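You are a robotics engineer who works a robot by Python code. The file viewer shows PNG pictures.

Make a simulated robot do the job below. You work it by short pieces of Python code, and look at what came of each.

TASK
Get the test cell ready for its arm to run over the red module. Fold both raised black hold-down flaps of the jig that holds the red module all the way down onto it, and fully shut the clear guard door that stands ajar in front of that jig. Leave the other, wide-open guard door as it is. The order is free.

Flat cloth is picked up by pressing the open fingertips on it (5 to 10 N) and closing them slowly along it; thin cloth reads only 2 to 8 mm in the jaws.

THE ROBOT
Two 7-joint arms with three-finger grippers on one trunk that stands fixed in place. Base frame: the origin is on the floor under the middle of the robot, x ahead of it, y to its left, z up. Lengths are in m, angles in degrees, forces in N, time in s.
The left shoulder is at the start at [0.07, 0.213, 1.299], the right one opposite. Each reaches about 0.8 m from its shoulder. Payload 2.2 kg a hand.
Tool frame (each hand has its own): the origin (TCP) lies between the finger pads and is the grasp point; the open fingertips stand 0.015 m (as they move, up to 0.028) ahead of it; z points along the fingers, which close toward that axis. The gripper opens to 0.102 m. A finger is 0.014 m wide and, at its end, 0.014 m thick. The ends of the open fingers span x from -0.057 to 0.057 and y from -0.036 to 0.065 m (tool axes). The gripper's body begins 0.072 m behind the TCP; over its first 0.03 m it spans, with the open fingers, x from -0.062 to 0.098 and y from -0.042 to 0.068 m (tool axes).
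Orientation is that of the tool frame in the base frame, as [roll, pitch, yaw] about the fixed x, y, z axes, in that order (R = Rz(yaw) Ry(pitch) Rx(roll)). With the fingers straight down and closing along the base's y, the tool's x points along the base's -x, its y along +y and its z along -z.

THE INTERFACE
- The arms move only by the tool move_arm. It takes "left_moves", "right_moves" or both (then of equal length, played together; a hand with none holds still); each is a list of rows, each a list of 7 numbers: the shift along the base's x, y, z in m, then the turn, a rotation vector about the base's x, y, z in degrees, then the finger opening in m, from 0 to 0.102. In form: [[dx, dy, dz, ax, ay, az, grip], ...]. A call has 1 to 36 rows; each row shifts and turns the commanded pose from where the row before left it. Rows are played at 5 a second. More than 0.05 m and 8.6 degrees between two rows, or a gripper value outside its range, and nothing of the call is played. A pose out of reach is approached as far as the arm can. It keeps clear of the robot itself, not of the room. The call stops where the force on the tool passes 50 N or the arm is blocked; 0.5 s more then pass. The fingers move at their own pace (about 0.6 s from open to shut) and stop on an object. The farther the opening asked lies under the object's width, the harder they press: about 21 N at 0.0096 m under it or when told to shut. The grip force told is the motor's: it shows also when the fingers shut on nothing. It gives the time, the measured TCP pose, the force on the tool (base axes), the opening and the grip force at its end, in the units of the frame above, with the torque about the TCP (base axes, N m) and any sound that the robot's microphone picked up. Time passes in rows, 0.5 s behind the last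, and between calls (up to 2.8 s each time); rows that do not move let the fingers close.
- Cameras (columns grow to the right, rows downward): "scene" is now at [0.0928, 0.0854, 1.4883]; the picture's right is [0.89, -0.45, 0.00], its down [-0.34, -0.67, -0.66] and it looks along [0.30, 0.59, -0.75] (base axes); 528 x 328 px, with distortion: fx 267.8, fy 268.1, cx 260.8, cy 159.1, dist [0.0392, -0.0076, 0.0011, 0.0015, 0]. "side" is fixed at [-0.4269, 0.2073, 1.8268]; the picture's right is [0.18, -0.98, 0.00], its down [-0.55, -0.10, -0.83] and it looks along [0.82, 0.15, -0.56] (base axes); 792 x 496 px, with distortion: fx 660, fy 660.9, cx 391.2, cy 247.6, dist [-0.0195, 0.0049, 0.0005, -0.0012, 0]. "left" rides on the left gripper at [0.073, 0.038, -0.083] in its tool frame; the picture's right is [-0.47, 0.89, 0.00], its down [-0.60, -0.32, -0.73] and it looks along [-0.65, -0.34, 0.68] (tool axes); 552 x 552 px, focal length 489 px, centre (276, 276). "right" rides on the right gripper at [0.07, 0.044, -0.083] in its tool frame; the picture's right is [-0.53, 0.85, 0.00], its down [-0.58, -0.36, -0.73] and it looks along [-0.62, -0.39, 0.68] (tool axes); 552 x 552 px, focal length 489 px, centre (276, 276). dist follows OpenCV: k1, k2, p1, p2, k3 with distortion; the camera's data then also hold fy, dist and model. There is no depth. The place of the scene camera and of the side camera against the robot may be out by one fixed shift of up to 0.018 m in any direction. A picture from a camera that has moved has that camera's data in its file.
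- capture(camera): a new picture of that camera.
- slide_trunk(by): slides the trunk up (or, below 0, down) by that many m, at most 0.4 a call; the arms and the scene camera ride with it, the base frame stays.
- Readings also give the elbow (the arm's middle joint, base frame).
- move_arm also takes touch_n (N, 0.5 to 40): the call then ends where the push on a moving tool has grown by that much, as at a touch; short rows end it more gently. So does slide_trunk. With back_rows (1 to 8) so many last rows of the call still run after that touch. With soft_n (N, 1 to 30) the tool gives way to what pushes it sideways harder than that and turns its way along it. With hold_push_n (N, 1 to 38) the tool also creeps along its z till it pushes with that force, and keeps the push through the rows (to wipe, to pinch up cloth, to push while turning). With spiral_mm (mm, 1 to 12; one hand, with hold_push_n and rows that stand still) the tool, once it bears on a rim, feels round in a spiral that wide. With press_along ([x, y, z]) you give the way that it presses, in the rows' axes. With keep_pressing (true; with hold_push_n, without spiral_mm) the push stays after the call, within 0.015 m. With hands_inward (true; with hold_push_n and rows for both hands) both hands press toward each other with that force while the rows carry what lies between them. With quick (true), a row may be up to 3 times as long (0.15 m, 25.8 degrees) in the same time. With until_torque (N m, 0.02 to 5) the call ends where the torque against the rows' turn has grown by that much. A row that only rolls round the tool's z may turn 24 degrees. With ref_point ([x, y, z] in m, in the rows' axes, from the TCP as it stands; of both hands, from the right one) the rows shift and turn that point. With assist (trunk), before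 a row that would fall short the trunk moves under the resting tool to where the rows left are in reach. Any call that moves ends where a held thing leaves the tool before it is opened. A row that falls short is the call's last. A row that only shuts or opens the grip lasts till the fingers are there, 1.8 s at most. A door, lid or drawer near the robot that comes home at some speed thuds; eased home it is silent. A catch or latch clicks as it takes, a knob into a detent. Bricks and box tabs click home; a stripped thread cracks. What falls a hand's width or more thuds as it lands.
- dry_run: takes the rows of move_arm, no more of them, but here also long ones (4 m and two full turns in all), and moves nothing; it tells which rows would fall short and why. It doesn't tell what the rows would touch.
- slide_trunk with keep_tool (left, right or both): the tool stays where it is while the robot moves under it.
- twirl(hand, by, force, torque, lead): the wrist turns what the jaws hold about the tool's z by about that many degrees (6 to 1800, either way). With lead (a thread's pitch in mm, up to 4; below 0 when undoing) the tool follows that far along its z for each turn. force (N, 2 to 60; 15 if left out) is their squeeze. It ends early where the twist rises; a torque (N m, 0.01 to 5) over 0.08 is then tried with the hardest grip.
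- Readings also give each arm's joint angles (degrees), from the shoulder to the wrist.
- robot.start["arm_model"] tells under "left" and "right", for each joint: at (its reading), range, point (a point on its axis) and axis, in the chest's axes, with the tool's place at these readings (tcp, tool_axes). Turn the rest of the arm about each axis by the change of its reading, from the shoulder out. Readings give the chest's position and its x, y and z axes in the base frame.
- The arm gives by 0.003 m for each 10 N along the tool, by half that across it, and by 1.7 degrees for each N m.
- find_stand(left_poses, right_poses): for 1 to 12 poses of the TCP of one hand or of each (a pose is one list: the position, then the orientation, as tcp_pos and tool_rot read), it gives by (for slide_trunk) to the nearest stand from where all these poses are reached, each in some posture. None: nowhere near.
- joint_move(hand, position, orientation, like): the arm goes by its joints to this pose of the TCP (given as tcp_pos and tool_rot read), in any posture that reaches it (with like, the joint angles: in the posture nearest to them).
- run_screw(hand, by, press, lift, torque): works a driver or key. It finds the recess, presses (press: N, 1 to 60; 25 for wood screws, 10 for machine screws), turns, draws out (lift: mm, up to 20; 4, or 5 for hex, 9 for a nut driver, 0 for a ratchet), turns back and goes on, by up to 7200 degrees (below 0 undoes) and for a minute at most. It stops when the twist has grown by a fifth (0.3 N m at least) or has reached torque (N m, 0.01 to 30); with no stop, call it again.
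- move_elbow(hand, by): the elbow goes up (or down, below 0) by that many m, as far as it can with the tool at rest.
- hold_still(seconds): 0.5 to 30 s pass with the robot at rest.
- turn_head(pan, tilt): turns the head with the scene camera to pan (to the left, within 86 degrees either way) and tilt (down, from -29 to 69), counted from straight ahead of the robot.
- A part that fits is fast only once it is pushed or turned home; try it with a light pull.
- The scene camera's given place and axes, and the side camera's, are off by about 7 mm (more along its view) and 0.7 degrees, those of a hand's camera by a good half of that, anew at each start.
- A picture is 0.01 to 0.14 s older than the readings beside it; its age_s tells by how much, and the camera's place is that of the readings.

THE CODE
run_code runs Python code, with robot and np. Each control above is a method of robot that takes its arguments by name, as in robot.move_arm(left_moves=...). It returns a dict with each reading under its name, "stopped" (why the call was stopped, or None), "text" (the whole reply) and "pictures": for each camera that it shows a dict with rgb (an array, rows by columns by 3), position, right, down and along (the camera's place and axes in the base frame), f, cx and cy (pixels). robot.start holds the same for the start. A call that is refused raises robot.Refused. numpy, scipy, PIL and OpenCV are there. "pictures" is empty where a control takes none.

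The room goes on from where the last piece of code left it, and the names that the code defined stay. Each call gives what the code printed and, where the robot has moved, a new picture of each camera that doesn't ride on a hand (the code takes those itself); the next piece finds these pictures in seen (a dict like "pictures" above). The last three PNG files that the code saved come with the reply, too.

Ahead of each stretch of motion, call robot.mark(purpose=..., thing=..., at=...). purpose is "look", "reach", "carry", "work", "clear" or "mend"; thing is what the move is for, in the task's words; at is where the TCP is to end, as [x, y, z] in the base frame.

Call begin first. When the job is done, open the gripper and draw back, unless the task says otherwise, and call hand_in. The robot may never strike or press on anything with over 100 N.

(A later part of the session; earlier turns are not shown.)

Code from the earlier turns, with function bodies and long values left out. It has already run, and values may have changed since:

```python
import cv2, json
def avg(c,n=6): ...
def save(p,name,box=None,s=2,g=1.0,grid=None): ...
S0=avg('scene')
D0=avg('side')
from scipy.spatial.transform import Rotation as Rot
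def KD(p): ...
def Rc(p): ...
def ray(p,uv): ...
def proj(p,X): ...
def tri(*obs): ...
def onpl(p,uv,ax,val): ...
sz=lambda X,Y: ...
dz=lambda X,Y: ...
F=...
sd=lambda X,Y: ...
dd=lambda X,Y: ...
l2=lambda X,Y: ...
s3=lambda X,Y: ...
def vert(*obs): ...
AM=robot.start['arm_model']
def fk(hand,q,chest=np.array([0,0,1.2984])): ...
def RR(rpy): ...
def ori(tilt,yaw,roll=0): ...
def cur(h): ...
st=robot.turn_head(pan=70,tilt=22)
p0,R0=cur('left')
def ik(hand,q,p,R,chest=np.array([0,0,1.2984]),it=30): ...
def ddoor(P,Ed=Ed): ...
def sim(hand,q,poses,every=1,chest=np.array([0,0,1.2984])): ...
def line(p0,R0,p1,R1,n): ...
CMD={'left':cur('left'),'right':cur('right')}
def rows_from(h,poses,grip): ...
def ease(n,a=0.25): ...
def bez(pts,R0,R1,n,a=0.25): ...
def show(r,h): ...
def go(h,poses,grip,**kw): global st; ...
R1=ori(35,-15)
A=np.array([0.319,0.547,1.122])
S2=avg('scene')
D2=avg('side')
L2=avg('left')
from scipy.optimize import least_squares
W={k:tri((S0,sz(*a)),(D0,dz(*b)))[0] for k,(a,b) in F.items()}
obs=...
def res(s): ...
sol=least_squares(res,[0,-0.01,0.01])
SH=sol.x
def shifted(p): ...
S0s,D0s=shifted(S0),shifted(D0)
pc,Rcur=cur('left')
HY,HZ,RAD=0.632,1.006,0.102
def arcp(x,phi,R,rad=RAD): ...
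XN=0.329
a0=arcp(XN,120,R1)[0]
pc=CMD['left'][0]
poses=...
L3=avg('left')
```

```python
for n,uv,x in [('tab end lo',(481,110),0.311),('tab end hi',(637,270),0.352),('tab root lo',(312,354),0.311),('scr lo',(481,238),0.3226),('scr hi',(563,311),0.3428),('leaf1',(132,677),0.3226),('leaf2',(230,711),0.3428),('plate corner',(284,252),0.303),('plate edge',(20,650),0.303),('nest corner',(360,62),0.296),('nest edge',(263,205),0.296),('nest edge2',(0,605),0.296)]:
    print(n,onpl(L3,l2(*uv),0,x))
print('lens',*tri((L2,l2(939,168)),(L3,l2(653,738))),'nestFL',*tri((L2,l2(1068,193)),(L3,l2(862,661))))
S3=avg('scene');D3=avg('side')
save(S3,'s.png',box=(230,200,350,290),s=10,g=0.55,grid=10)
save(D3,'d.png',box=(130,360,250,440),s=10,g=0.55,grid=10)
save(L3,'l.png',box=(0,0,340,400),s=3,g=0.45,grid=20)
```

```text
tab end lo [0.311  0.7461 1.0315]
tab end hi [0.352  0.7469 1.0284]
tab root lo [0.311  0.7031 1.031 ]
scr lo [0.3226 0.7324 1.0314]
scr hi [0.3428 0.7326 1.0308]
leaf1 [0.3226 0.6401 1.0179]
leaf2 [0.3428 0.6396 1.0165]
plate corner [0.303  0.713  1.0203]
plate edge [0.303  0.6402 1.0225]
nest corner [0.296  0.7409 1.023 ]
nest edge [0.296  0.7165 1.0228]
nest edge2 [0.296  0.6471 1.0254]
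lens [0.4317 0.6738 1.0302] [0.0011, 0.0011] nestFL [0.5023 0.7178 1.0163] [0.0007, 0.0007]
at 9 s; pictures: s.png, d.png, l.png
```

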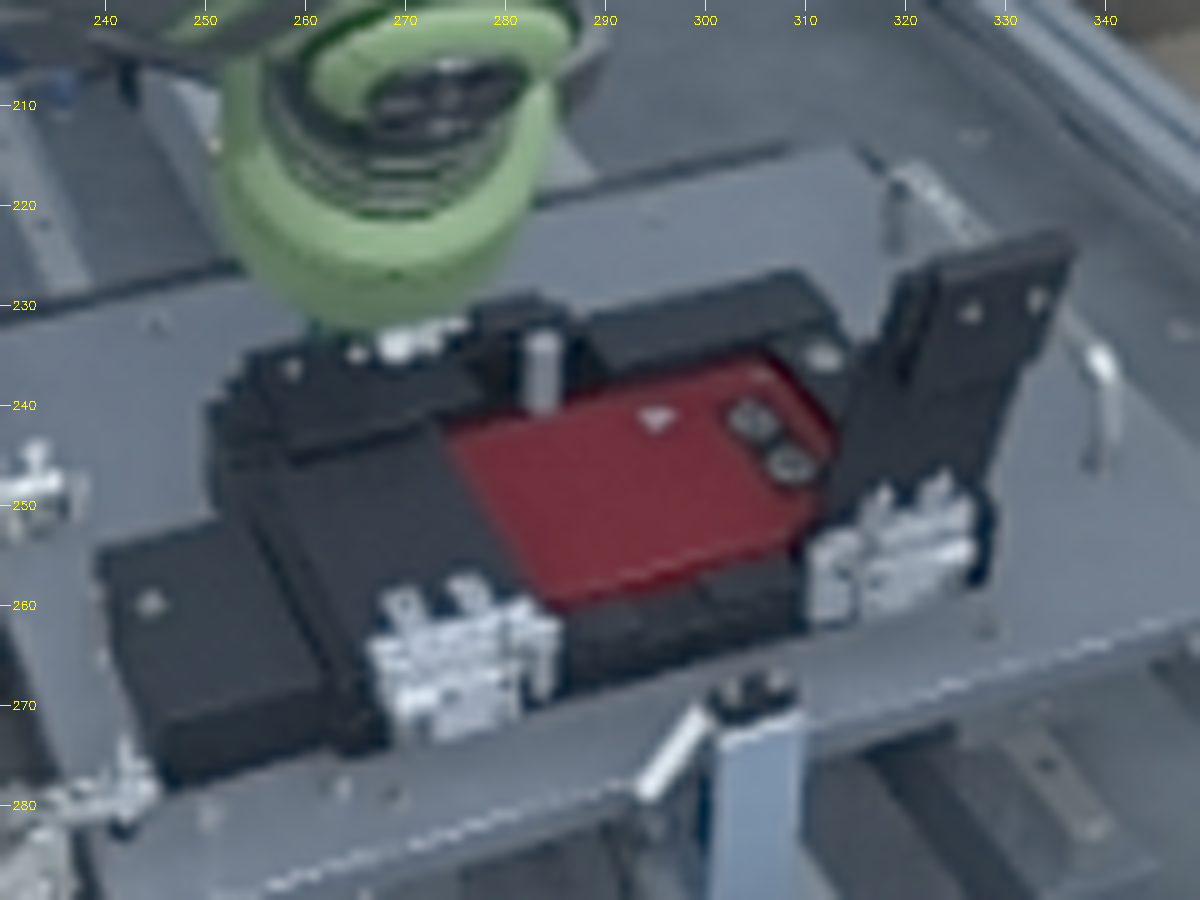

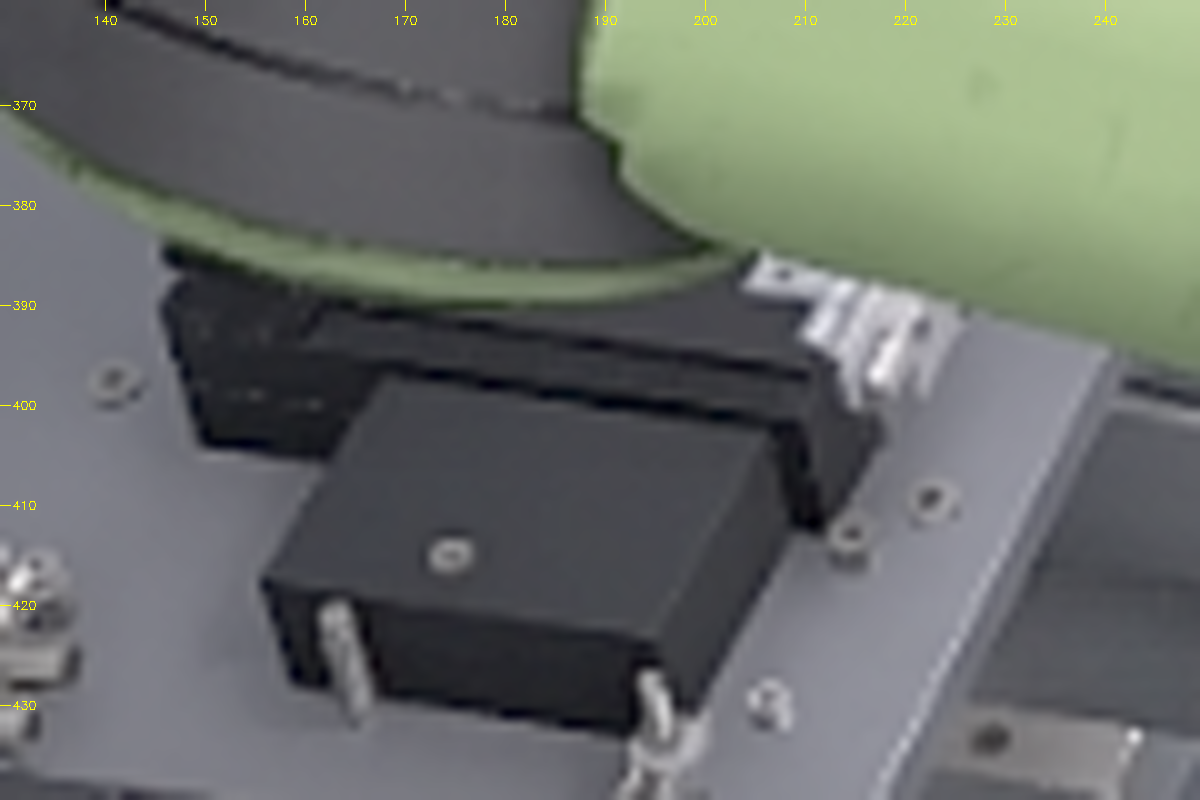

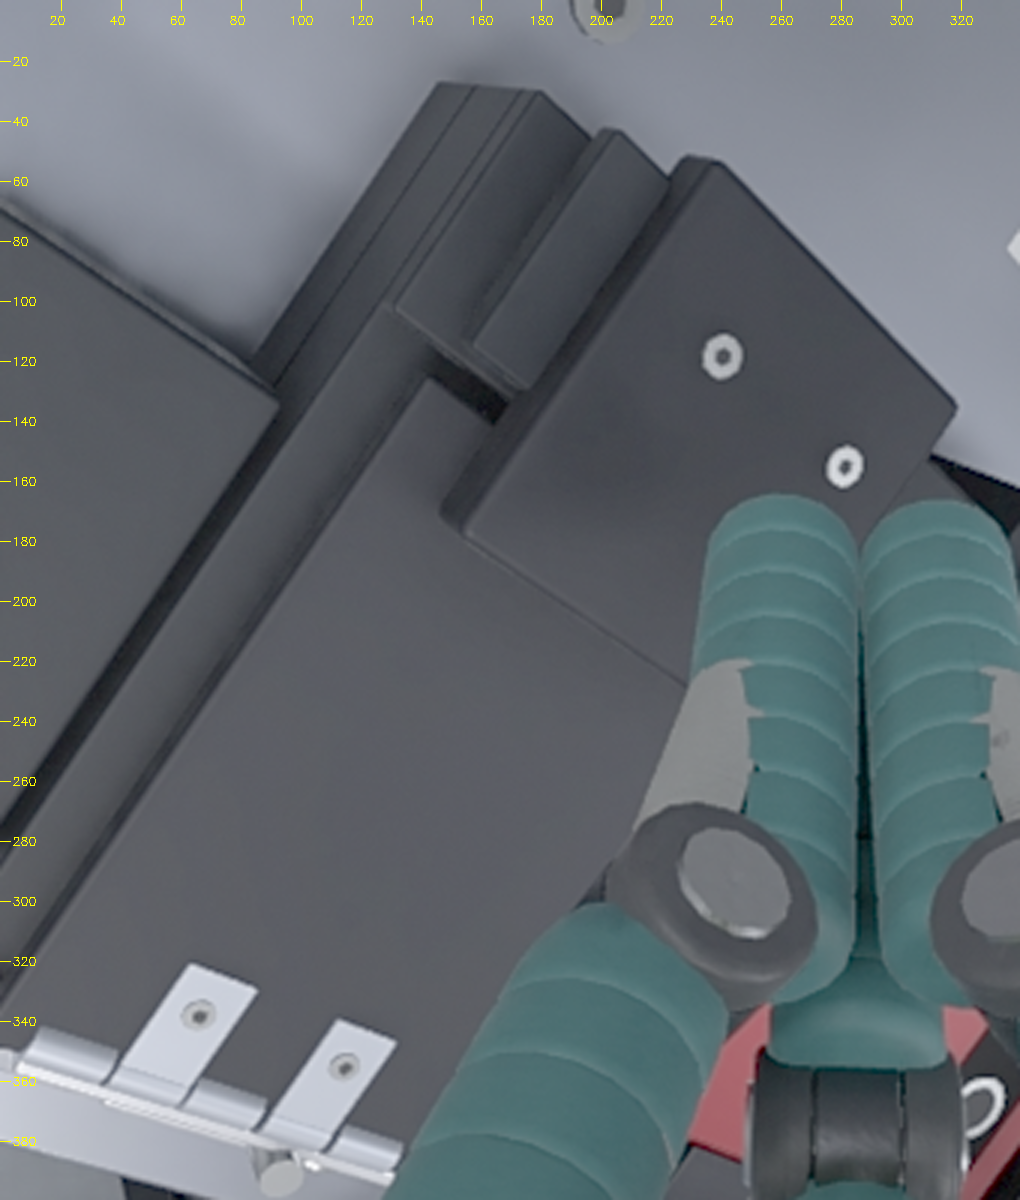

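```python
def grip_spheres():
    S=[]
    for a in [90,-30,210]:
        d=np.array([np.cos(np.radians(a)),np.sin(np.radians(a)),0])
        for r,z,rad in [(0.008,0.018,0.007),(0.008,0,0.008),(0.012,-0.015,0.009),(0.021,-0.03,0.009),(0.026,-0.05,0.008),(0.032,-0.07,0.008)]:
            S.append(list(d*r+[0,0,z])+[rad])
    for a in range(0,360,30):
        for z in [-0.077,-0.1,-0.125]:
            S.append([0.045*np.cos(np.radians(a)),0.045*np.sin(np.radians(a)),z,0.006])
    S.append([0.08,0.042,-0.09,0.02])
    return np.array(S)
GS=grip_spheres()
def clear_box(pose,lo,hi):
    X=pose[0]+pose[1].apply(GS[:,:3]); d=np.linalg.norm(np.maximum(0,np.maximum(np.array(lo)-X,X-np.array(hi))),axis=1)-GS[:,3]
    return d.min()
R2=ori(35,-24)
XF=0.473
pc=CMD['left'][0]
a1=arcp(XF,122,R2)[0]
from math import comb
def bezs(pts,R0,R1,ss):
    pts=np.array(pts,float);k=len(pts)-1;u=np.linspace(0,1,400)
    C=sum(comb(k,i)*((1-u)**(k-i)*u**i)[:,None]*pts[i] for i in range(k+1))
    L=np.r_[0,np.cumsum(np.linalg.norm(np.diff(C,axis=0),axis=1))];L/=L[-1]
    rv=(R1*R0.inv()).as_rotvec()
    return [(np.array([np.interp(s,L,C[:,j]) for j in range(3)]),Rot.from_rotvec(rv*s)*R0) for s in ss]
v=np.array([.3,.65,1,1,1,1,1,.9,.75,.6,.45,.35]);ss=np.cumsum(v)/v.sum()
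reach=bezs([pc,[0.34,0.60,1.12],[a1[0]-0.02,0.49,1.115],a1],R1,R2,ss)
for ps in reach: print(ps[0],round(clear_box(ps,[0.444,0.594,1.0],[0.50,0.64,1.129]),4))
fold=[arcp(XF,ph,R2) for ph in [119,115,111,106,100,94,87,80,73,66,59,52,46,41,37,35]]
print(robot.dry_run(left_moves=rows_from('left',reach+fold,0))['text'])
q=sim('left',st['left_joint angles'],reach+fold,every=3)
```

```text
[0.3277 0.6982 1.0815] 0.0801
[0.3314 0.681  1.0874] 0.0783
[0.3399 0.6549 1.0952] 0.0736
[0.3513 0.6295 1.1014] 0.0695
[0.3655 0.6051 1.1062] 0.0627
[0.3823 0.5823 1.1097] 0.0463
[0.4021 0.5618 1.1118] 0.0324
[0.4232 0.5473 1.1123] 0.0273
[0.4438 0.5422 1.1112] 0.0292
[0.4589 0.549  1.1092] 0.0225
[0.4659 0.5596 1.1075] 0.0119
[0.469  0.569  1.1064] 0.0025
every row is in reach
0 [0.328 0.698 1.081] [ 24. 109. -52.  96.  67. -53.  -4.] el [0.054 0.505 1.378] wr [0.295 0.58  1.256] err 0.000 door 0.138 0.309 0.309
3 [0.351 0.629 1.101] [ 24. 110. -45. 108.  63. -63.   3.] el [0.055 0.504 1.383] wr [0.314 0.513 1.276] err 0.000 door 0.138 0.241 0.241
6 [0.402 0.562 1.112] [ 21.  95. -27. 112.  57. -83.   3.] el [0.089 0.515 1.321] wr [0.358 0.448 1.287] err 0.000 door 0.138 0.163 0.163
9 [0.459 0.549 1.109] [ 31.  73. -22. 103.  43. -98. -11.] el [0.144 0.499 1.229] wr [0.411 0.436 1.284] err 0.000 door 0.136 0.131 0.131
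12 [0.469 0.574 1.109] [ 33.  73. -23.  97.  42. -95. -16.] el [0.147 0.498 1.228] wr [0.419 0.462 1.284] err 0.000 door 0.136 0.151 0.151
15 [0.469 0.595 1.118] [ 34.  73. -22.  93.  43. -93. -20.] el [0.146 0.499 1.234] wr [0.419 0.483 1.293] err 0.000 door 0.136 0.170 0.170
18 [0.469 0.628 1.122] [ 35.  74. -22.  86.  43. -89. -25.] el [0.146 0.5   1.238] wr [0.419 0.517 1.297] err 0.000 door 0.136 0.201 0.201
21 [0.469 0.665 1.113] [ 37.  73. -22.  78.  43. -84. -31.] el [0.149 0.499 1.236] wr [0.419 0.553 1.288] err 0.000 door 0.136 0.234 0.234
24 [0.469 0.694 1.093] [ 37.  71. -22.  70.  42. -79. -36.] el [0.156 0.496 1.23 ] wr [0.419 0.582 1.268] err 0.000 door 0.135 0.261 0.261
27 [0.469 0.707 1.078] [ 38.  70. -23.  65.  42. -76. -38.] el [0.16  0.493 1.225] wr [0.419 0.595 1.253] err 0.000 door 0.134 0.272 0.272
at 9 s; pictures: scene, side
```

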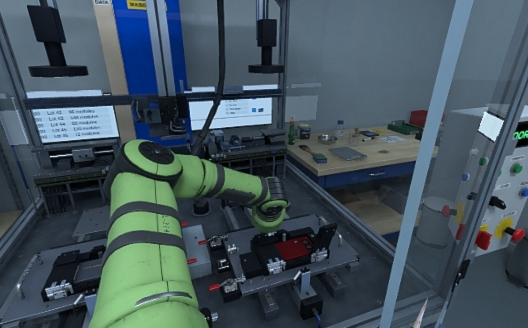

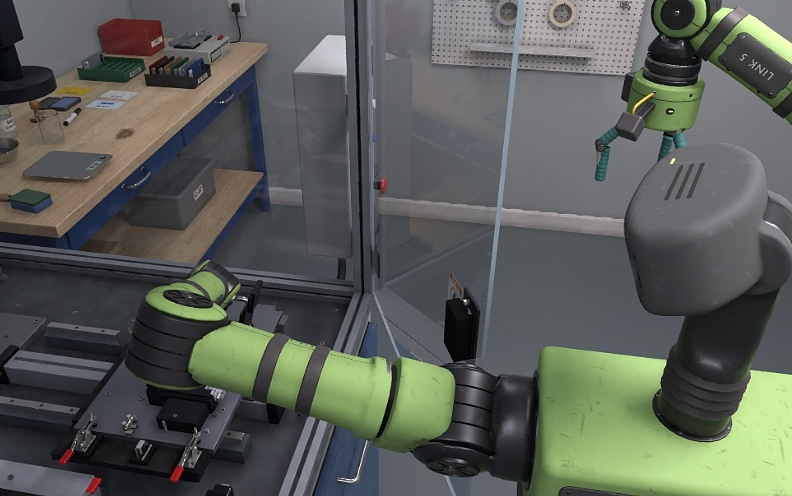

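```python
robot.mark(purpose="reach",thing="far black hold-down flap",at=reach[-2][0].tolist())
go('left',reach[:-1],0.0)
if st['stopped'] is None:
    L4=robot.capture(camera='left')['pictures']['left']
    robot.mark(purpose="work",thing="far black hold-down flap",at=fold[-1][0].tolist())
    go('left',reach[-1:]+fold,0.0)
    save(L4,'l4.png',s=1.5,g=0.6)
L5=avg('left');S5=avg('scene');D5=avg('side')
save(L5,'l.png',s=2,g=0.5,grid=50)
save(S5,'s.png',box=(230,200,350,290),s=10,g=0.55,grid=10)
```

```text
t 11.4 stopped None
left_tcp_pos: [0.4655, 0.5591, 1.1072]
left_tool_rot: [144.9, -0.2, 156.1]
left_contact_force: [0.7, -0.4, 0.0]
left_ft_torque: [0.03, 0.02, 0.03]
left_width: 0.0
left_gripper_force: 21.1
left_joint angles: [33.6, 72.8, -24.3, 99.6, 42.3, -96.3, -13.1]
left_elbow: [0.1481, 0.5, 1.2258]
left joints allow a turn about the tool's z of: [160.0, -280.0]
chest position: [0.0003, 0.0008, 1.2986]
t 15.3 stopped None
left_tcp_pos: [0.4683, 0.7066, 1.0787]
left_tool_rot: [144.8, -0.3, 156.3]
left_contact_force: [-0.2, -0.5, 0.3]
left_ft_torque: [-0.02, 0.02, 0.0]
left_width: 0.0
left_gripper_force: 21.1
left_joint angles: [38.1, 70.4, -23.9, 65.7, 41.7, -75.5, -37.6]
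left_elbow: [0.1561, 0.4936, 1.2248]
left joints allow a turn about the tool's z of: [140.0, -280.0]
chest position: [0.0003, 0.0004, 1.2986]
heard: click
at 15 s; pictures: scene, side, l4.png, l.png, s.png
```

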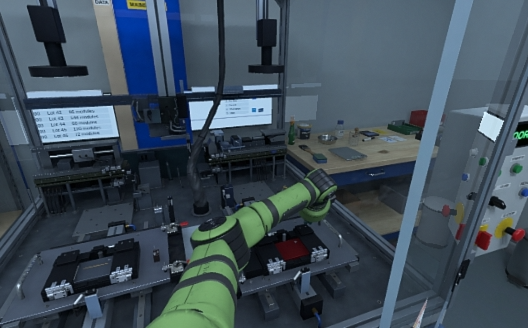

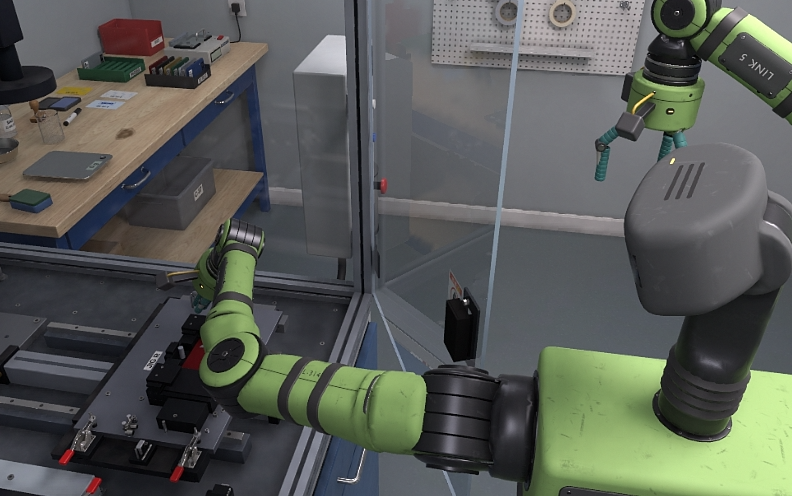

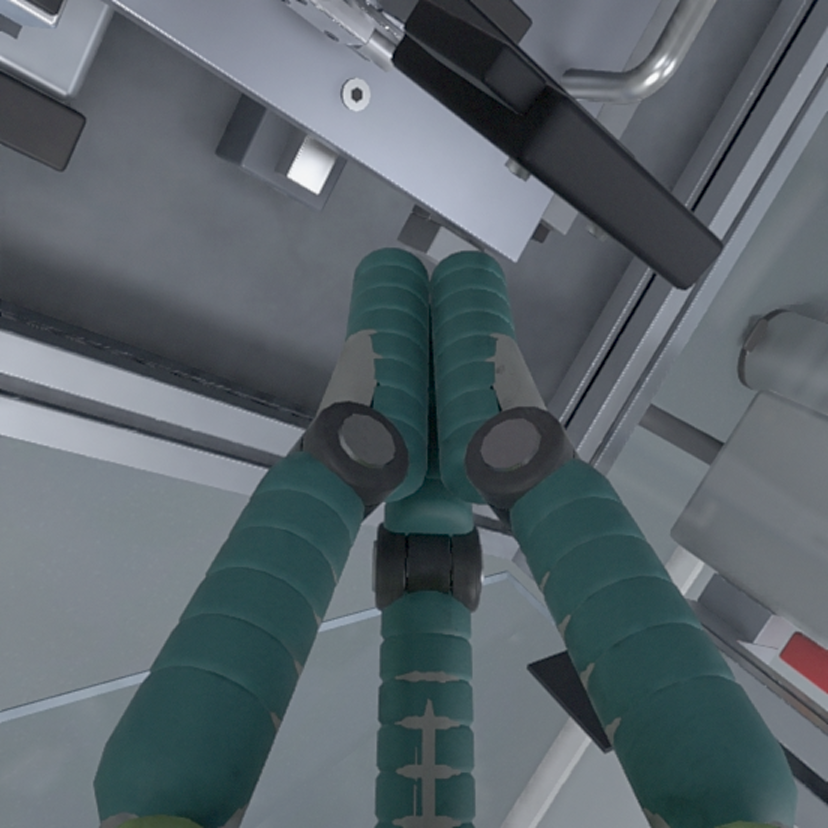

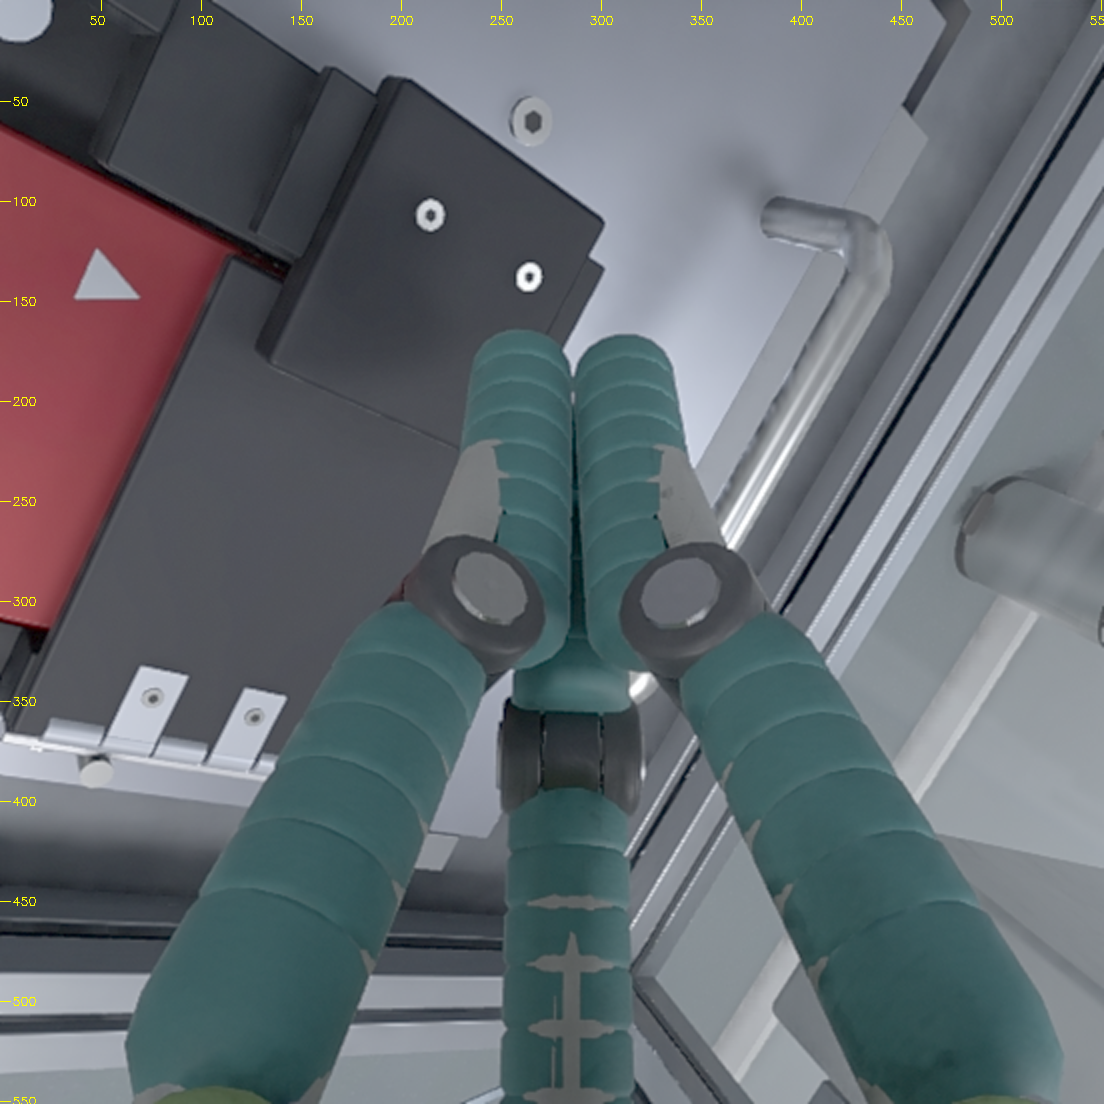

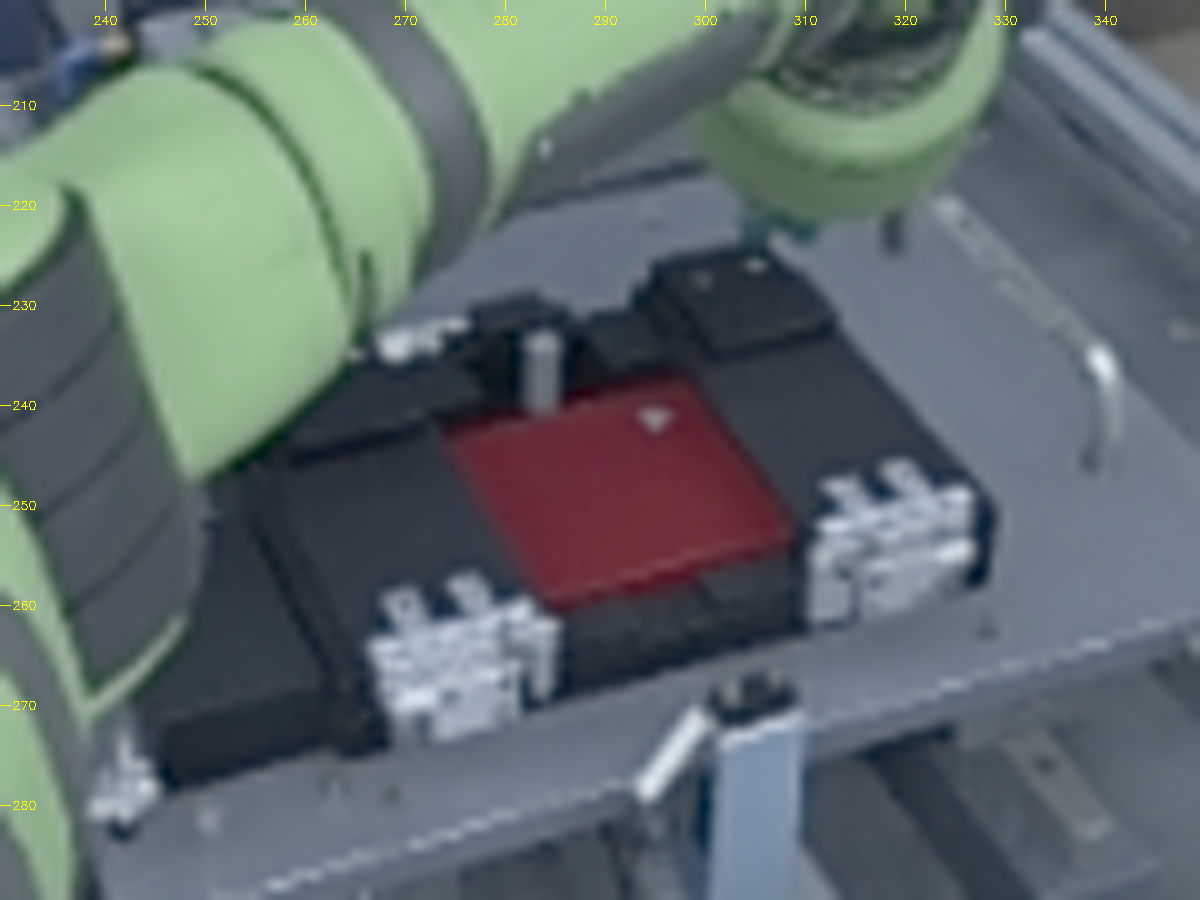

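```python
for n,uv,x in [('tab end lo',(411,82),0.4545),('tab root lo',(273,362),0.4545),('plate corner',(232,257),0.446),('plate edge',(12,728),0.446),('nest a',(178,3),0.422),('nest b',(107,163),0.422)]:
    print(n,onpl(L5,l2(*uv),0,x))
def fkj(hand,q,chest=np.array([0,0,1.2984])):
    m=AM[hand]; R=np.eye(3); t=np.zeros(3); pts=[];axs=[]
    for i in range(7):
        a=np.array(m['axis'][i],float);a/=np.linalg.norm(a);p=np.array(m['point'][i],float)
        pts.append(R@p+t+chest);axs.append(R@a)
        Ri=cv2.Rodrigues(a*np.radians(q[i]-m['at'][i]))[0]
        t=R@(p-Ri@p)+t; R=R@Ri
    P=R@np.array(m['tcp'])+t+chest;pts=np.array(pts);axs=np.array(axs)
    return P,R@np.array(m['tool_axes']).T,pts,np.r_[np.cross(axs,P-pts).T,0.3*axs.T]
def ik(hand,q,p,R,chest=np.array([0,0,1.2984]),it=8):
    q=np.array(q,float); rg=np.array(AM[hand]['range']);Rm=R.as_matrix()
    for _ in range(it):
        P,M,_p,J=fkj(hand,q,chest)
        e=np.r_[p-P,0.3*cv2.Rodrigues(Rm@M.T)[0].ravel()]
        if np.linalg.norm(e)<3e-4: break
        w=np.ones(7)
        for k in range(3):
            Jw=J*w
            dq=np.degrees(w*(Jw.T@np.linalg.solve(Jw@Jw.T+1e-4*np.eye(6),e)))
            bad=((q+dq<rg[:,0])&(dq<0))|((q+dq>rg[:,1])&(dq>0))
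            if not bad.any(): break
            w[bad]=0
        q=np.clip(q+dq,rg[:,0],rg[:,1])
    return q,np.linalg.norm(e)
H=np.array([0.757,0.435]); Ed=np.array([0.209,0.190])
def dbox(X,lo,hi): return np.linalg.norm(np.maximum(0,np.maximum(np.array(lo)-X,X-np.array(hi))),axis=1)
def ddoor3(X,Ed=Ed):
    v=Ed-H; t=np.clip((X[:,:2]-H)@v/(v@v),0,1)
    return np.hypot(np.linalg.norm(X[:,:2]-H-t[:,None]*v,axis=1),np.maximum(0,0.87-X[:,2]))
def body(hand,q,op=0):
    P,M,pts,_=fkj(hand,q)
    X=np.r_[np.linspace(pts[1],pts[3],5)[1:],np.linspace(pts[3],pts[5],5)[1:],P+(M@np.array([[0,0,-0.16],[0,0,-0.10],[0.08,0.042,-0.09],[0,0,-0.04],[0,0,0.01]]).T).T]
    r=np.array([.055,.055,.055,.065,.05,.045,.04,.045,.04,.058,.025,.032+op*.04,.017+op*.048])
    return X,r,pts
def clr(hand,q,op=0):
    X,r,pts=body(hand,q,op)
    return dict(door=min((ddoor3(X)-r).min(),(dbox(X,[.225,.2,1.17],[.29,.255,1.32])-r).min()),table=min((dbox(X,[-.5,.43,0],[.8,2,.895])-r).min(),(dbox(X,[.09,.45,0],[.23,.55,.94])-r).min(),(dbox(X,[-.28,.40,.7],[-.06,.45,.75])-r).min()),jig=(dbox(X,[-.35,.56,0],[.62,1,1.03])-r).min(),trunk=(dbox(X[2:],[-.2,-.15,0],[.14,.15,1.36])-r[2:]).min())
def ptdir(tilt,az,roll):
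    return ori(tilt,az,roll)
def rbez(Rs,u):
    Rs=list(Rs)
    while len(Rs)>1:
        Rs=[Rot.from_rotvec((b*a.inv()).as_rotvec()*u)*a for a,b in zip(Rs[:-1],Rs[1:])]
    return Rs[0]
def path(pts,Rs,n,a=0.2):
    pts=np.array(pts,float);k=len(pts)-1;u=np.linspace(0,1,200)
    C=sum(comb(k,i)*((1-u)**(k-i)*u**i)[:,None]*pts[i] for i in range(k+1))
    L=np.r_[0,np.cumsum(np.linalg.norm(np.diff(C,axis=0),axis=1))];L/=L[-1]
    return [(np.array([np.interp(s,L,C[:,j]) for j in range(3)]),rbez(Rs,np.interp(s,L,u))) for s in ease(n,a)]
def sim2(hand,q,poses,ops=None,every=1):
    for i,(p,R) in enumerate(poses):
        q,e=ik(hand,q,p,R); X,r,pts=body(hand,q); op=0 if ops is None else ops[i]
        if i%every==0 or i==len(poses)-1: print(i,p.round(3),q.round(0),'el',pts[3].round(2),'wr',pts[5].round(2),'e%.3f'%e,{k:round(float(v),3) for k,v in clr(hand,q,op).items()})
    return q
pc,Rn=CMD['left']
out=path([pc,[0.36,0.50,1.13],[0.22,0.33,1.0],[0.04,0.31,0.76]],[Rn,ori(50,-45,-15),ori(45,-80,-50),ori(8,-90,-65)],22)
q=sim2('left',st['left_joint angles'],out)
print(robot.dry_run(left_moves=rows_from('left',out,0))['text'])
```

```text
tab end lo [0.4545 0.7494 1.0153]
tab root lo [0.4545 0.7009 1.0136]
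plate corner [0.446  0.7124 0.9996]
plate edge [0.446  0.6183 0.9982]
nest a [0.422  0.7405 1.0111]
nest b [0.422  0.7167 1.01  ]
0 [0.467 0.703 1.079] [ 36.  72. -23.  68.  43. -75. -36.] el [0.15 0.5  1.23] wr [0.42 0.59 1.25] e0.000 {'door': 0.082, 'table': 0.159, 'jig': 0.024, 'trunk': 0.22}
1 [0.46  0.69  1.082] [ 30.  76. -22.  74.  46. -74. -32.] el [0.14 0.5  1.24] wr [0.41 0.58 1.25] e0.000 {'door': 0.087, 'table': 0.162, 'jig': 0.027, 'trunk': 0.225}
2 [0.449 0.67  1.086] [ 19.  83. -20.  84.  51. -71. -23.] el [0.11 0.51 1.26] wr [0.39 0.56 1.26] e0.000 {'door': 0.093, 'table': 0.166, 'jig': 0.031, 'trunk': 0.232}
3 [0.433 0.642 1.089] [  6.  98. -22.  96.  58. -59.  -7.] el [0.09 0.51 1.33] wr [0.36 0.53 1.26] e0.000 {'door': 0.098, 'table': 0.169, 'jig': 0.034, 'trunk': 0.233}
4 [0.411 0.606 1.089] [  8. 109. -34. 108.  55. -50.   9.] el [0.08 0.5  1.39] wr [0.33 0.5  1.25] e0.000 {'door': 0.1, 'table': 0.17, 'jig': 0.035, 'trunk': 0.226}
5 [0.389 0.572 1.086] [ 12. 114. -42. 119.  48. -47.  21.] el [0.07 0.5  1.41] wr [0.3  0.47 1.25] e0.000 {'door': 0.103, 'table': 0.167, 'jig': 0.032, 'trunk': 0.221}
6 [0.366 0.538 1.079] [ 17. 117. -50. 128.  39. -47.  31.] el [0.05 0.49 1.42] wr [0.27 0.44 1.24] e0.000 {'door': 0.107, 'table': 0.16, 'jig': 0.028, 'trunk': 0.219}
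7 [0.341 0.506 1.068] [ 21. 118. -57. 136.  30. -48.  40.] el [0.04 0.49 1.42] wr [0.24 0.42 1.23] e0.000 {'door': 0.11, 'table': 0.149, 'jig': 0.041, 'trunk': 0.218}
8 [0.317 0.476 1.054] [ 24. 118. -65. 143.  20. -49.  47.] el [0.03 0.49 1.41] wr [0.21 0.39 1.22] e0.000 {'door': 0.095, 'table': 0.124, 'jig': 0.064, 'trunk': 0.208}
9 [0.291 0.449 1.036] [ 25. 117. -73. 143.  12. -46.  52.] el [0.03 0.49 1.4 ] wr [0.19 0.39 1.2 ] e0.022 {'door': 0.099, 'table': 0.094, 'jig': 0.058, 'trunk': 0.205}
10 [0.266 0.424 1.016] [ 29. 114. -84. 143.   1. -44.  58.] el [0.03 0.5  1.39] wr [0.16 0.39 1.17] e0.036 {'door': 0.105, 'table': 0.057, 'jig': 0.042, 'trunk': 0.199}
11 [0.24  0.401 0.993] [ 33. 111. -98. 143. -13. -45.  65.] el [0.02 0.5  1.37] wr [0.13 0.38 1.14] e0.042 {'door': 0.114, 'table': 0.02, 'jig': 0.049, 'trunk': 0.188}
12 [0.214 0.381 0.968] [  37.  107. -112.  143.  -24.  -49.   71.] el [0.02 0.51 1.34] wr [0.11 0.37 1.12] e0.040 {'door': 0.115, 'table': 0.027, 'jig': 0.07, 'trunk': 0.171}
13 [0.188 0.363 0.941] [  41.  102. -124.  143.  -30.  -54.   75.] el [0.03 0.51 1.32] wr [0.08 0.35 1.1 ] e0.030 {'door': 0.113, 'table': 0.016, 'jig': 0.094, 'trunk': 0.151}
14 [0.162 0.348 0.912] [  42.   96. -131.  143.  -33.  -59.   78.] el [0.05 0.52 1.29] wr [0.06 0.33 1.09] e0.016 {'door': 0.109, 'table': 0.019, 'jig': 0.116, 'trunk': 0.132}
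15 [0.136 0.336 0.882] [  40.   90. -135.  142.  -32.  -63.   81.] el [0.07 0.51 1.27] wr [0.05 0.31 1.08] e0.000 {'door': 0.104, 'table': 0.038, 'jig': 0.134, 'trunk': 0.117}
16 [0.111 0.326 0.851] [  37.   83. -137.  137.  -33.  -64.   87.] el [0.09 0.51 1.24] wr [0.04 0.31 1.05] e0.000 {'door': 0.099, 'table': 0.021, 'jig': 0.141, 'trunk': 0.11}
17 [0.085 0.318 0.819] [  34.   76. -138.  131.  -32.  -63.   92.] el [0.1  0.5  1.21] wr [0.03 0.31 1.02] e0.000 {'door': 0.095, 'table': 0.018, 'jig': 0.122, 'trunk': 0.106}
18 [0.065 0.314 0.794] [  32.   71. -138.  126.  -30.  -61.   96.] el [0.11 0.49 1.19] wr [0.02 0.31 1.  ] e0.000 {'door': 0.092, 'table': 0.021, 'jig': 0.108, 'trunk': 0.103}
19 [0.051 0.311 0.775] [  31.   68. -138.  122.  -29.  -59.   99.] el [0.12 0.49 1.18] wr [0.01 0.31 0.99] e0.000 {'door': 0.09, 'table': 0.022, 'jig': 0.098, 'trunk': 0.102}
20 [0.043 0.31  0.764] [  30.   66. -138.  119.  -28.  -57.  100.] el [0.12 0.48 1.17] wr [0.01 0.31 0.98] e0.000 {'door': 0.09, 'table': 0.023, 'jig': 0.093, 'trunk': 0.102}
21 [0.04 0.31 0.76] [  29.   66. -138.  119.  -27.  -56.  100.] el [0.12 0.48 1.16] wr [0.01 0.31 0.97] e0.000 {'door': 0.089, 'table': 0.023, 'jig': 0.091, 'trunk': 0.102}
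left hand would fall short: row 10, 11, 12, 13, 14, 15 (row 10: joint 4 at its end (1 is at the shoulder); short by 0.032 m and 2.0 degrees; another posture of the arm reaches the last pose; with assist the robot looks for a place from which the rows are in reach)
at 15 s; pictures: scene, side
```

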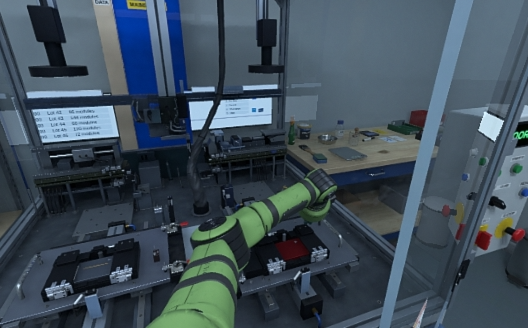

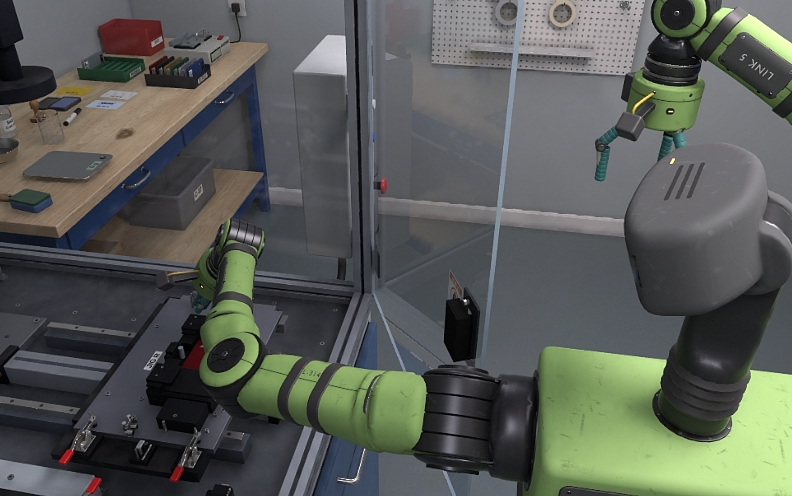

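```python
import time
q0=np.array(st['left_joint angles']);rgL=np.array(AM['left']['range'])
def mk(x,n=20):
    pts=[pc,x[0:3],x[3:6],x[6:9]]
    Rs=[Rn]+[Rot.from_rotvec(x[9+3*i:12+3*i]*4)*Rn for i in range(3)]
    return path(pts,Rs,n)
def resid(x,n=18):
    ps=mk(x,n);q=q0.copy();r=[];pp,Rp=pc,Rn
    for i,(p,R) in enumerate(ps):
        qn,e=ik('left',q,p,R,it=4)
        op=np.clip((i-(n-5))/3,0,1)
        c=clr('left',qn,op)
        r+=[20*e,20*max(0,0.06-c['door']),20*max(0,0.05-c['table']),20*max(0,min(0.05,0.024+0.008*i)-c['jig']),20*max(0,0.035-c['trunk'])]
        r+=list(0.02*np.maximum(0,np.maximum(rgL[:,0]+8-qn,qn-rgL[:,1]+8)))
        r+=list(0.003*(qn-q))+list(1.0*(p-pp))+list(0.3*(R*Rp.inv()).as_rotvec())
        r+=[0.01*max(0,qn[1]-75)]
        q=qn;pp,Rp=p,R
    X,rad,pts=body('left',q,1)
    r+=list(10*np.maximum(0,X[:,1]+rad-0.40))+list(10*np.maximum(0,0.66-(np.linalg.norm(X[:,:2]-H,axis=1)-rad)))+list(10*np.maximum(0,-0.25-(X[:,0]-rad)))
    return np.array(r)
def rv(R): return (R*Rn.inv()).as_rotvec()/4
x0=np.r_[[0.45,0.50,1.12],[0.35,0.33,0.98],[0.04,0.30,0.65],rv(ori(55,-40,-15)),rv(ori(75,-70,-30)),rv(ori(15,-90,-50))]
t0=time.time();print(0.5*(resid(x0)**2).sum(),time.time()-t0)
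sol=least_squares(resid,x0,diff_step=None,jac=lambda x:(lambda r0:np.array([(resid(x+0.002*e)-r0)/0.002 for e in np.eye(18)]).T)(resid(x)),max_nfev=22,x_scale=0.05)
print(sol.cost,sol.x,time.time()-t0)
out=mk(sol.x,24)
q=sim2('left',q0,out,ops=np.clip((np.arange(24)-18)/3,0,1))
print(robot.dry_run(left_moves=rows_from('left',out,0))['text'])
```

```text
3.176263350691423 0.021635770797729492
0.06856832327189556 [ 0.7787  0.5545  1.1603  0.2845  0.2987  1.059   0.0455  0.2633  0.6808
  0.0388 -0.3478 -0.0862  0.138  -0.0846 -0.2231  0.0102 -0.0544 -0.2053] 6.199976205825806
0 [0.474 0.704 1.08 ] [ 38.  70. -23.  66.  42. -74. -37.] el [0.16 0.49 1.23] wr [0.42 0.59 1.25] e0.000 {'door': 0.081, 'table': 0.16, 'jig': 0.025, 'trunk': 0.219}
1 [0.487 0.697 1.083] [ 36.  70. -23.  68.  42. -72. -35.] el [0.16 0.49 1.22] wr [0.42 0.58 1.25] e0.000 {'door': 0.081, 'table': 0.163, 'jig': 0.028, 'trunk': 0.219}
2 [0.508 0.684 1.089] [ 34.  70. -21.  72.  41. -67. -31.] el [0.15 0.49 1.22] wr [0.42 0.57 1.25] e0.000 {'door': 0.082, 'table': 0.17, 'jig': 0.035, 'trunk': 0.219}
3 [0.536 0.661 1.097] [ 30.  70. -20.  77.  38. -59. -24.] el [0.15 0.49 1.22] wr [0.42 0.55 1.24] e0.000 {'door': 0.083, 'table': 0.178, 'jig': 0.043, 'trunk': 0.219}
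4 [0.562 0.623 1.104] [ 22.  70. -18.  85.  30. -50. -12.] el [0.14 0.49 1.21] wr [0.42 0.52 1.22] e0.000 {'door': 0.086, 'table': 0.186, 'jig': 0.051, 'trunk': 0.219}
5 [0.567 0.575 1.104] [ 10.  71. -14.  95.  14. -44.   3.] el [0.12 0.5  1.2 ] wr [0.4  0.48 1.19] e0.000 {'door': 0.091, 'table': 0.188, 'jig': 0.053, 'trunk': 0.22}
6 [0.548 0.529 1.095] [ -3.  71.  -8. 105.  -1. -44.  15.] el [0.09 0.5  1.2 ] wr [0.36 0.44 1.16] e0.000 {'door': 0.097, 'table': 0.172, 'jig': 0.05, 'trunk': 0.221}
7 [0.519 0.491 1.081] [-16.  71.  -2. 114. -12. -46.  21.] el [0.07 0.5  1.19] wr [0.33 0.41 1.14] e0.000 {'door': 0.093, 'table': 0.155, 'jig': 0.059, 'trunk': 0.222}
8 [0.485 0.459 1.064] [-28.  70.   2. 122. -21. -49.  23.] el [0.05 0.5  1.19] wr [0.29 0.39 1.12] e0.000 {'door': 0.08, 'table': 0.137, 'jig': 0.059, 'trunk': 0.22}
9 [0.449 0.431 1.044] [-38.  67.   4. 128. -29. -51.  23.] el [0.02 0.49 1.19] wr [0.25 0.36 1.1 ] e0.000 {'door': 0.072, 'table': 0.121, 'jig': 0.066, 'trunk': 0.197}
10 [0.412 0.406 1.023] [-45.  63.   3. 132. -36. -53.  22.] el [-0.    0.48  1.18] wr [0.22 0.34 1.09] e0.000 {'door': 0.066, 'table': 0.104, 'jig': 0.078, 'trunk': 0.162}
11 [0.374 0.383 0.999] [-50.  60.   0. 135. -44. -54.  21.] el [-0.03  0.47  1.18] wr [0.18 0.32 1.07] e0.000 {'door': 0.062, 'table': 0.084, 'jig': 0.094, 'trunk': 0.133}
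12 [0.336 0.363 0.974] [-54.  56.  -4. 135. -52. -54.  21.] el [-0.05  0.46  1.17] wr [0.15 0.31 1.05] e0.000 {'door': 0.06, 'table': 0.072, 'jig': 0.11, 'trunk': 0.111}
13 [0.298 0.345 0.947] [-57.  52.  -9. 134. -60. -54.  21.] el [-0.07  0.45  1.17] wr [0.11 0.29 1.03] e0.000 {'door': 0.059, 'table': 0.059, 'jig': 0.116, 'trunk': 0.095}
14 [0.261 0.328 0.918] [-59.  48. -14. 131. -67. -53.  23.] el [-0.09  0.43  1.17] wr [0.08 0.28 1.01] e0.000 {'door': 0.059, 'table': 0.051, 'jig': 0.123, 'trunk': 0.08}
15 [0.225 0.314 0.887] [-60.  44. -19. 126. -74. -52.  26.] el [-0.11  0.42  1.16] wr [0.04 0.26 0.99] e0.000 {'door': 0.063, 'table': 0.051, 'jig': 0.131, 'trunk': 0.067}
16 [0.189 0.301 0.855] [-60.  41. -23. 120. -80. -52.  29.] el [-0.12  0.4   1.16] wr [0.01 0.25 0.97] e0.000 {'door': 0.076, 'table': 0.05, 'jig': 0.139, 'trunk': 0.056}
17 [0.155 0.289 0.821] [-60.  38. -27. 113. -85. -51.  34.] el [-0.13  0.39  1.15] wr [-0.02  0.24  0.94] e0.000 {'door': 0.096, 'table': 0.05, 'jig': 0.146, 'trunk': 0.048}
18 [0.122 0.28  0.784] [-57.  35. -30. 104. -89. -50.  40.] el [-0.13  0.37  1.14] wr [-0.04  0.24  0.91] e0.000 {'door': 0.122, 'table': 0.058, 'jig': 0.151, 'trunk': 0.041}
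19 [0.093 0.272 0.748] [-54.  32. -34.  95. -94. -50.  47.] el [-0.13  0.36  1.13] wr [-0.07  0.23  0.89] e0.000 {'door': 0.143, 'table': 0.063, 'jig': 0.156, 'trunk': 0.037}
20 [0.071 0.268 0.719] [-51.  30. -36.  86. -97. -50.  54.] el [-0.13  0.35  1.11] wr [-0.08  0.23  0.86] e0.000 {'door': 0.142, 'table': 0.066, 'jig': 0.161, 'trunk': 0.036}
21 [0.057 0.265 0.698] [-49.  28. -39.  79. -99. -50.  59.] el [-0.12  0.34  1.1 ] wr [-0.1   0.23  0.84] e0.000 {'door': 0.14, 'table': 0.063, 'jig': 0.166, 'trunk': 0.036}
22 [0.048 0.264 0.685] [ -47.   27.  -40.   75. -101.  -50.   63.] el [-0.12  0.33  1.09] wr [-0.1   0.23  0.83] e0.000 {'door': 0.138, 'table': 0.055, 'jig': 0.169, 'trunk': 0.036}
23 [0.045 0.263 0.681] [ -46.   27.  -41.   73. -101.  -50.   64.] el [-0.12  0.33  1.09] wr [-0.1   0.23  0.83] e0.000 {'door': 0.138, 'table': 0.053, 'jig': 0.17, 'trunk': 0.035}
every row is in reach
at 15 s; pictures: scene, side
```

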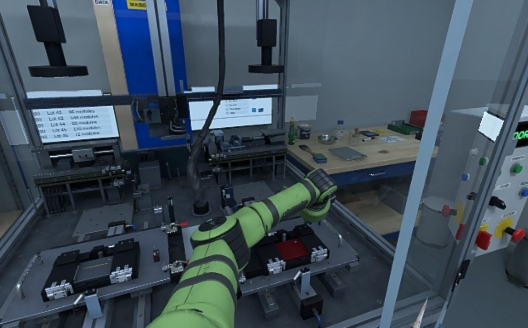

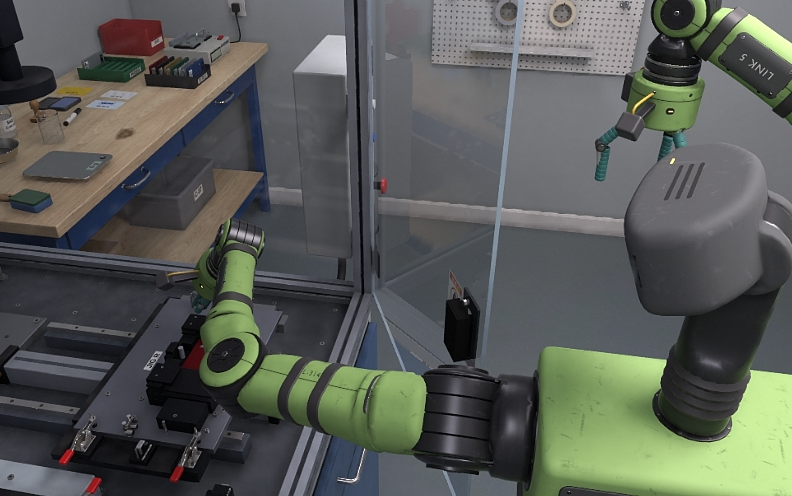

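```python
xs=sol.x.copy()
out=mk(xs,26)
g=np.clip((np.arange(26)-19)/4,0,1)*0.1
rw=np.array(rows_from('left',out,g));print(np.linalg.norm(rw[:,:3],axis=1).max(),np.linalg.norm(rw[:,3:6],axis=1).max())
d=robot.dry_run(left_moves=rw.tolist())['text'];print(d)
if d.startswith('every') and np.linalg.norm(rw[:,:3],axis=1).max()<0.05 and np.linalg.norm(rw[:,3:6],axis=1).max()<8.6:
    robot.mark(purpose="clear",thing="hold-down flaps and the guard door's swing",at=out[-1][0].tolist())
    go('left',out,g)
    S6=avg('scene');D6=avg('side');L6=avg('left')
    save(S6,'s.png',s=3,g=0.7,grid=20);save(D6,'d.png',s=2,g=0.7,grid=50);save(L6,'l.png',s=1.5,g=0.7)
```

```text
0.046040589407640005 11.012782120072057
every row is in reach
at 15 s; pictures: scene, side
```

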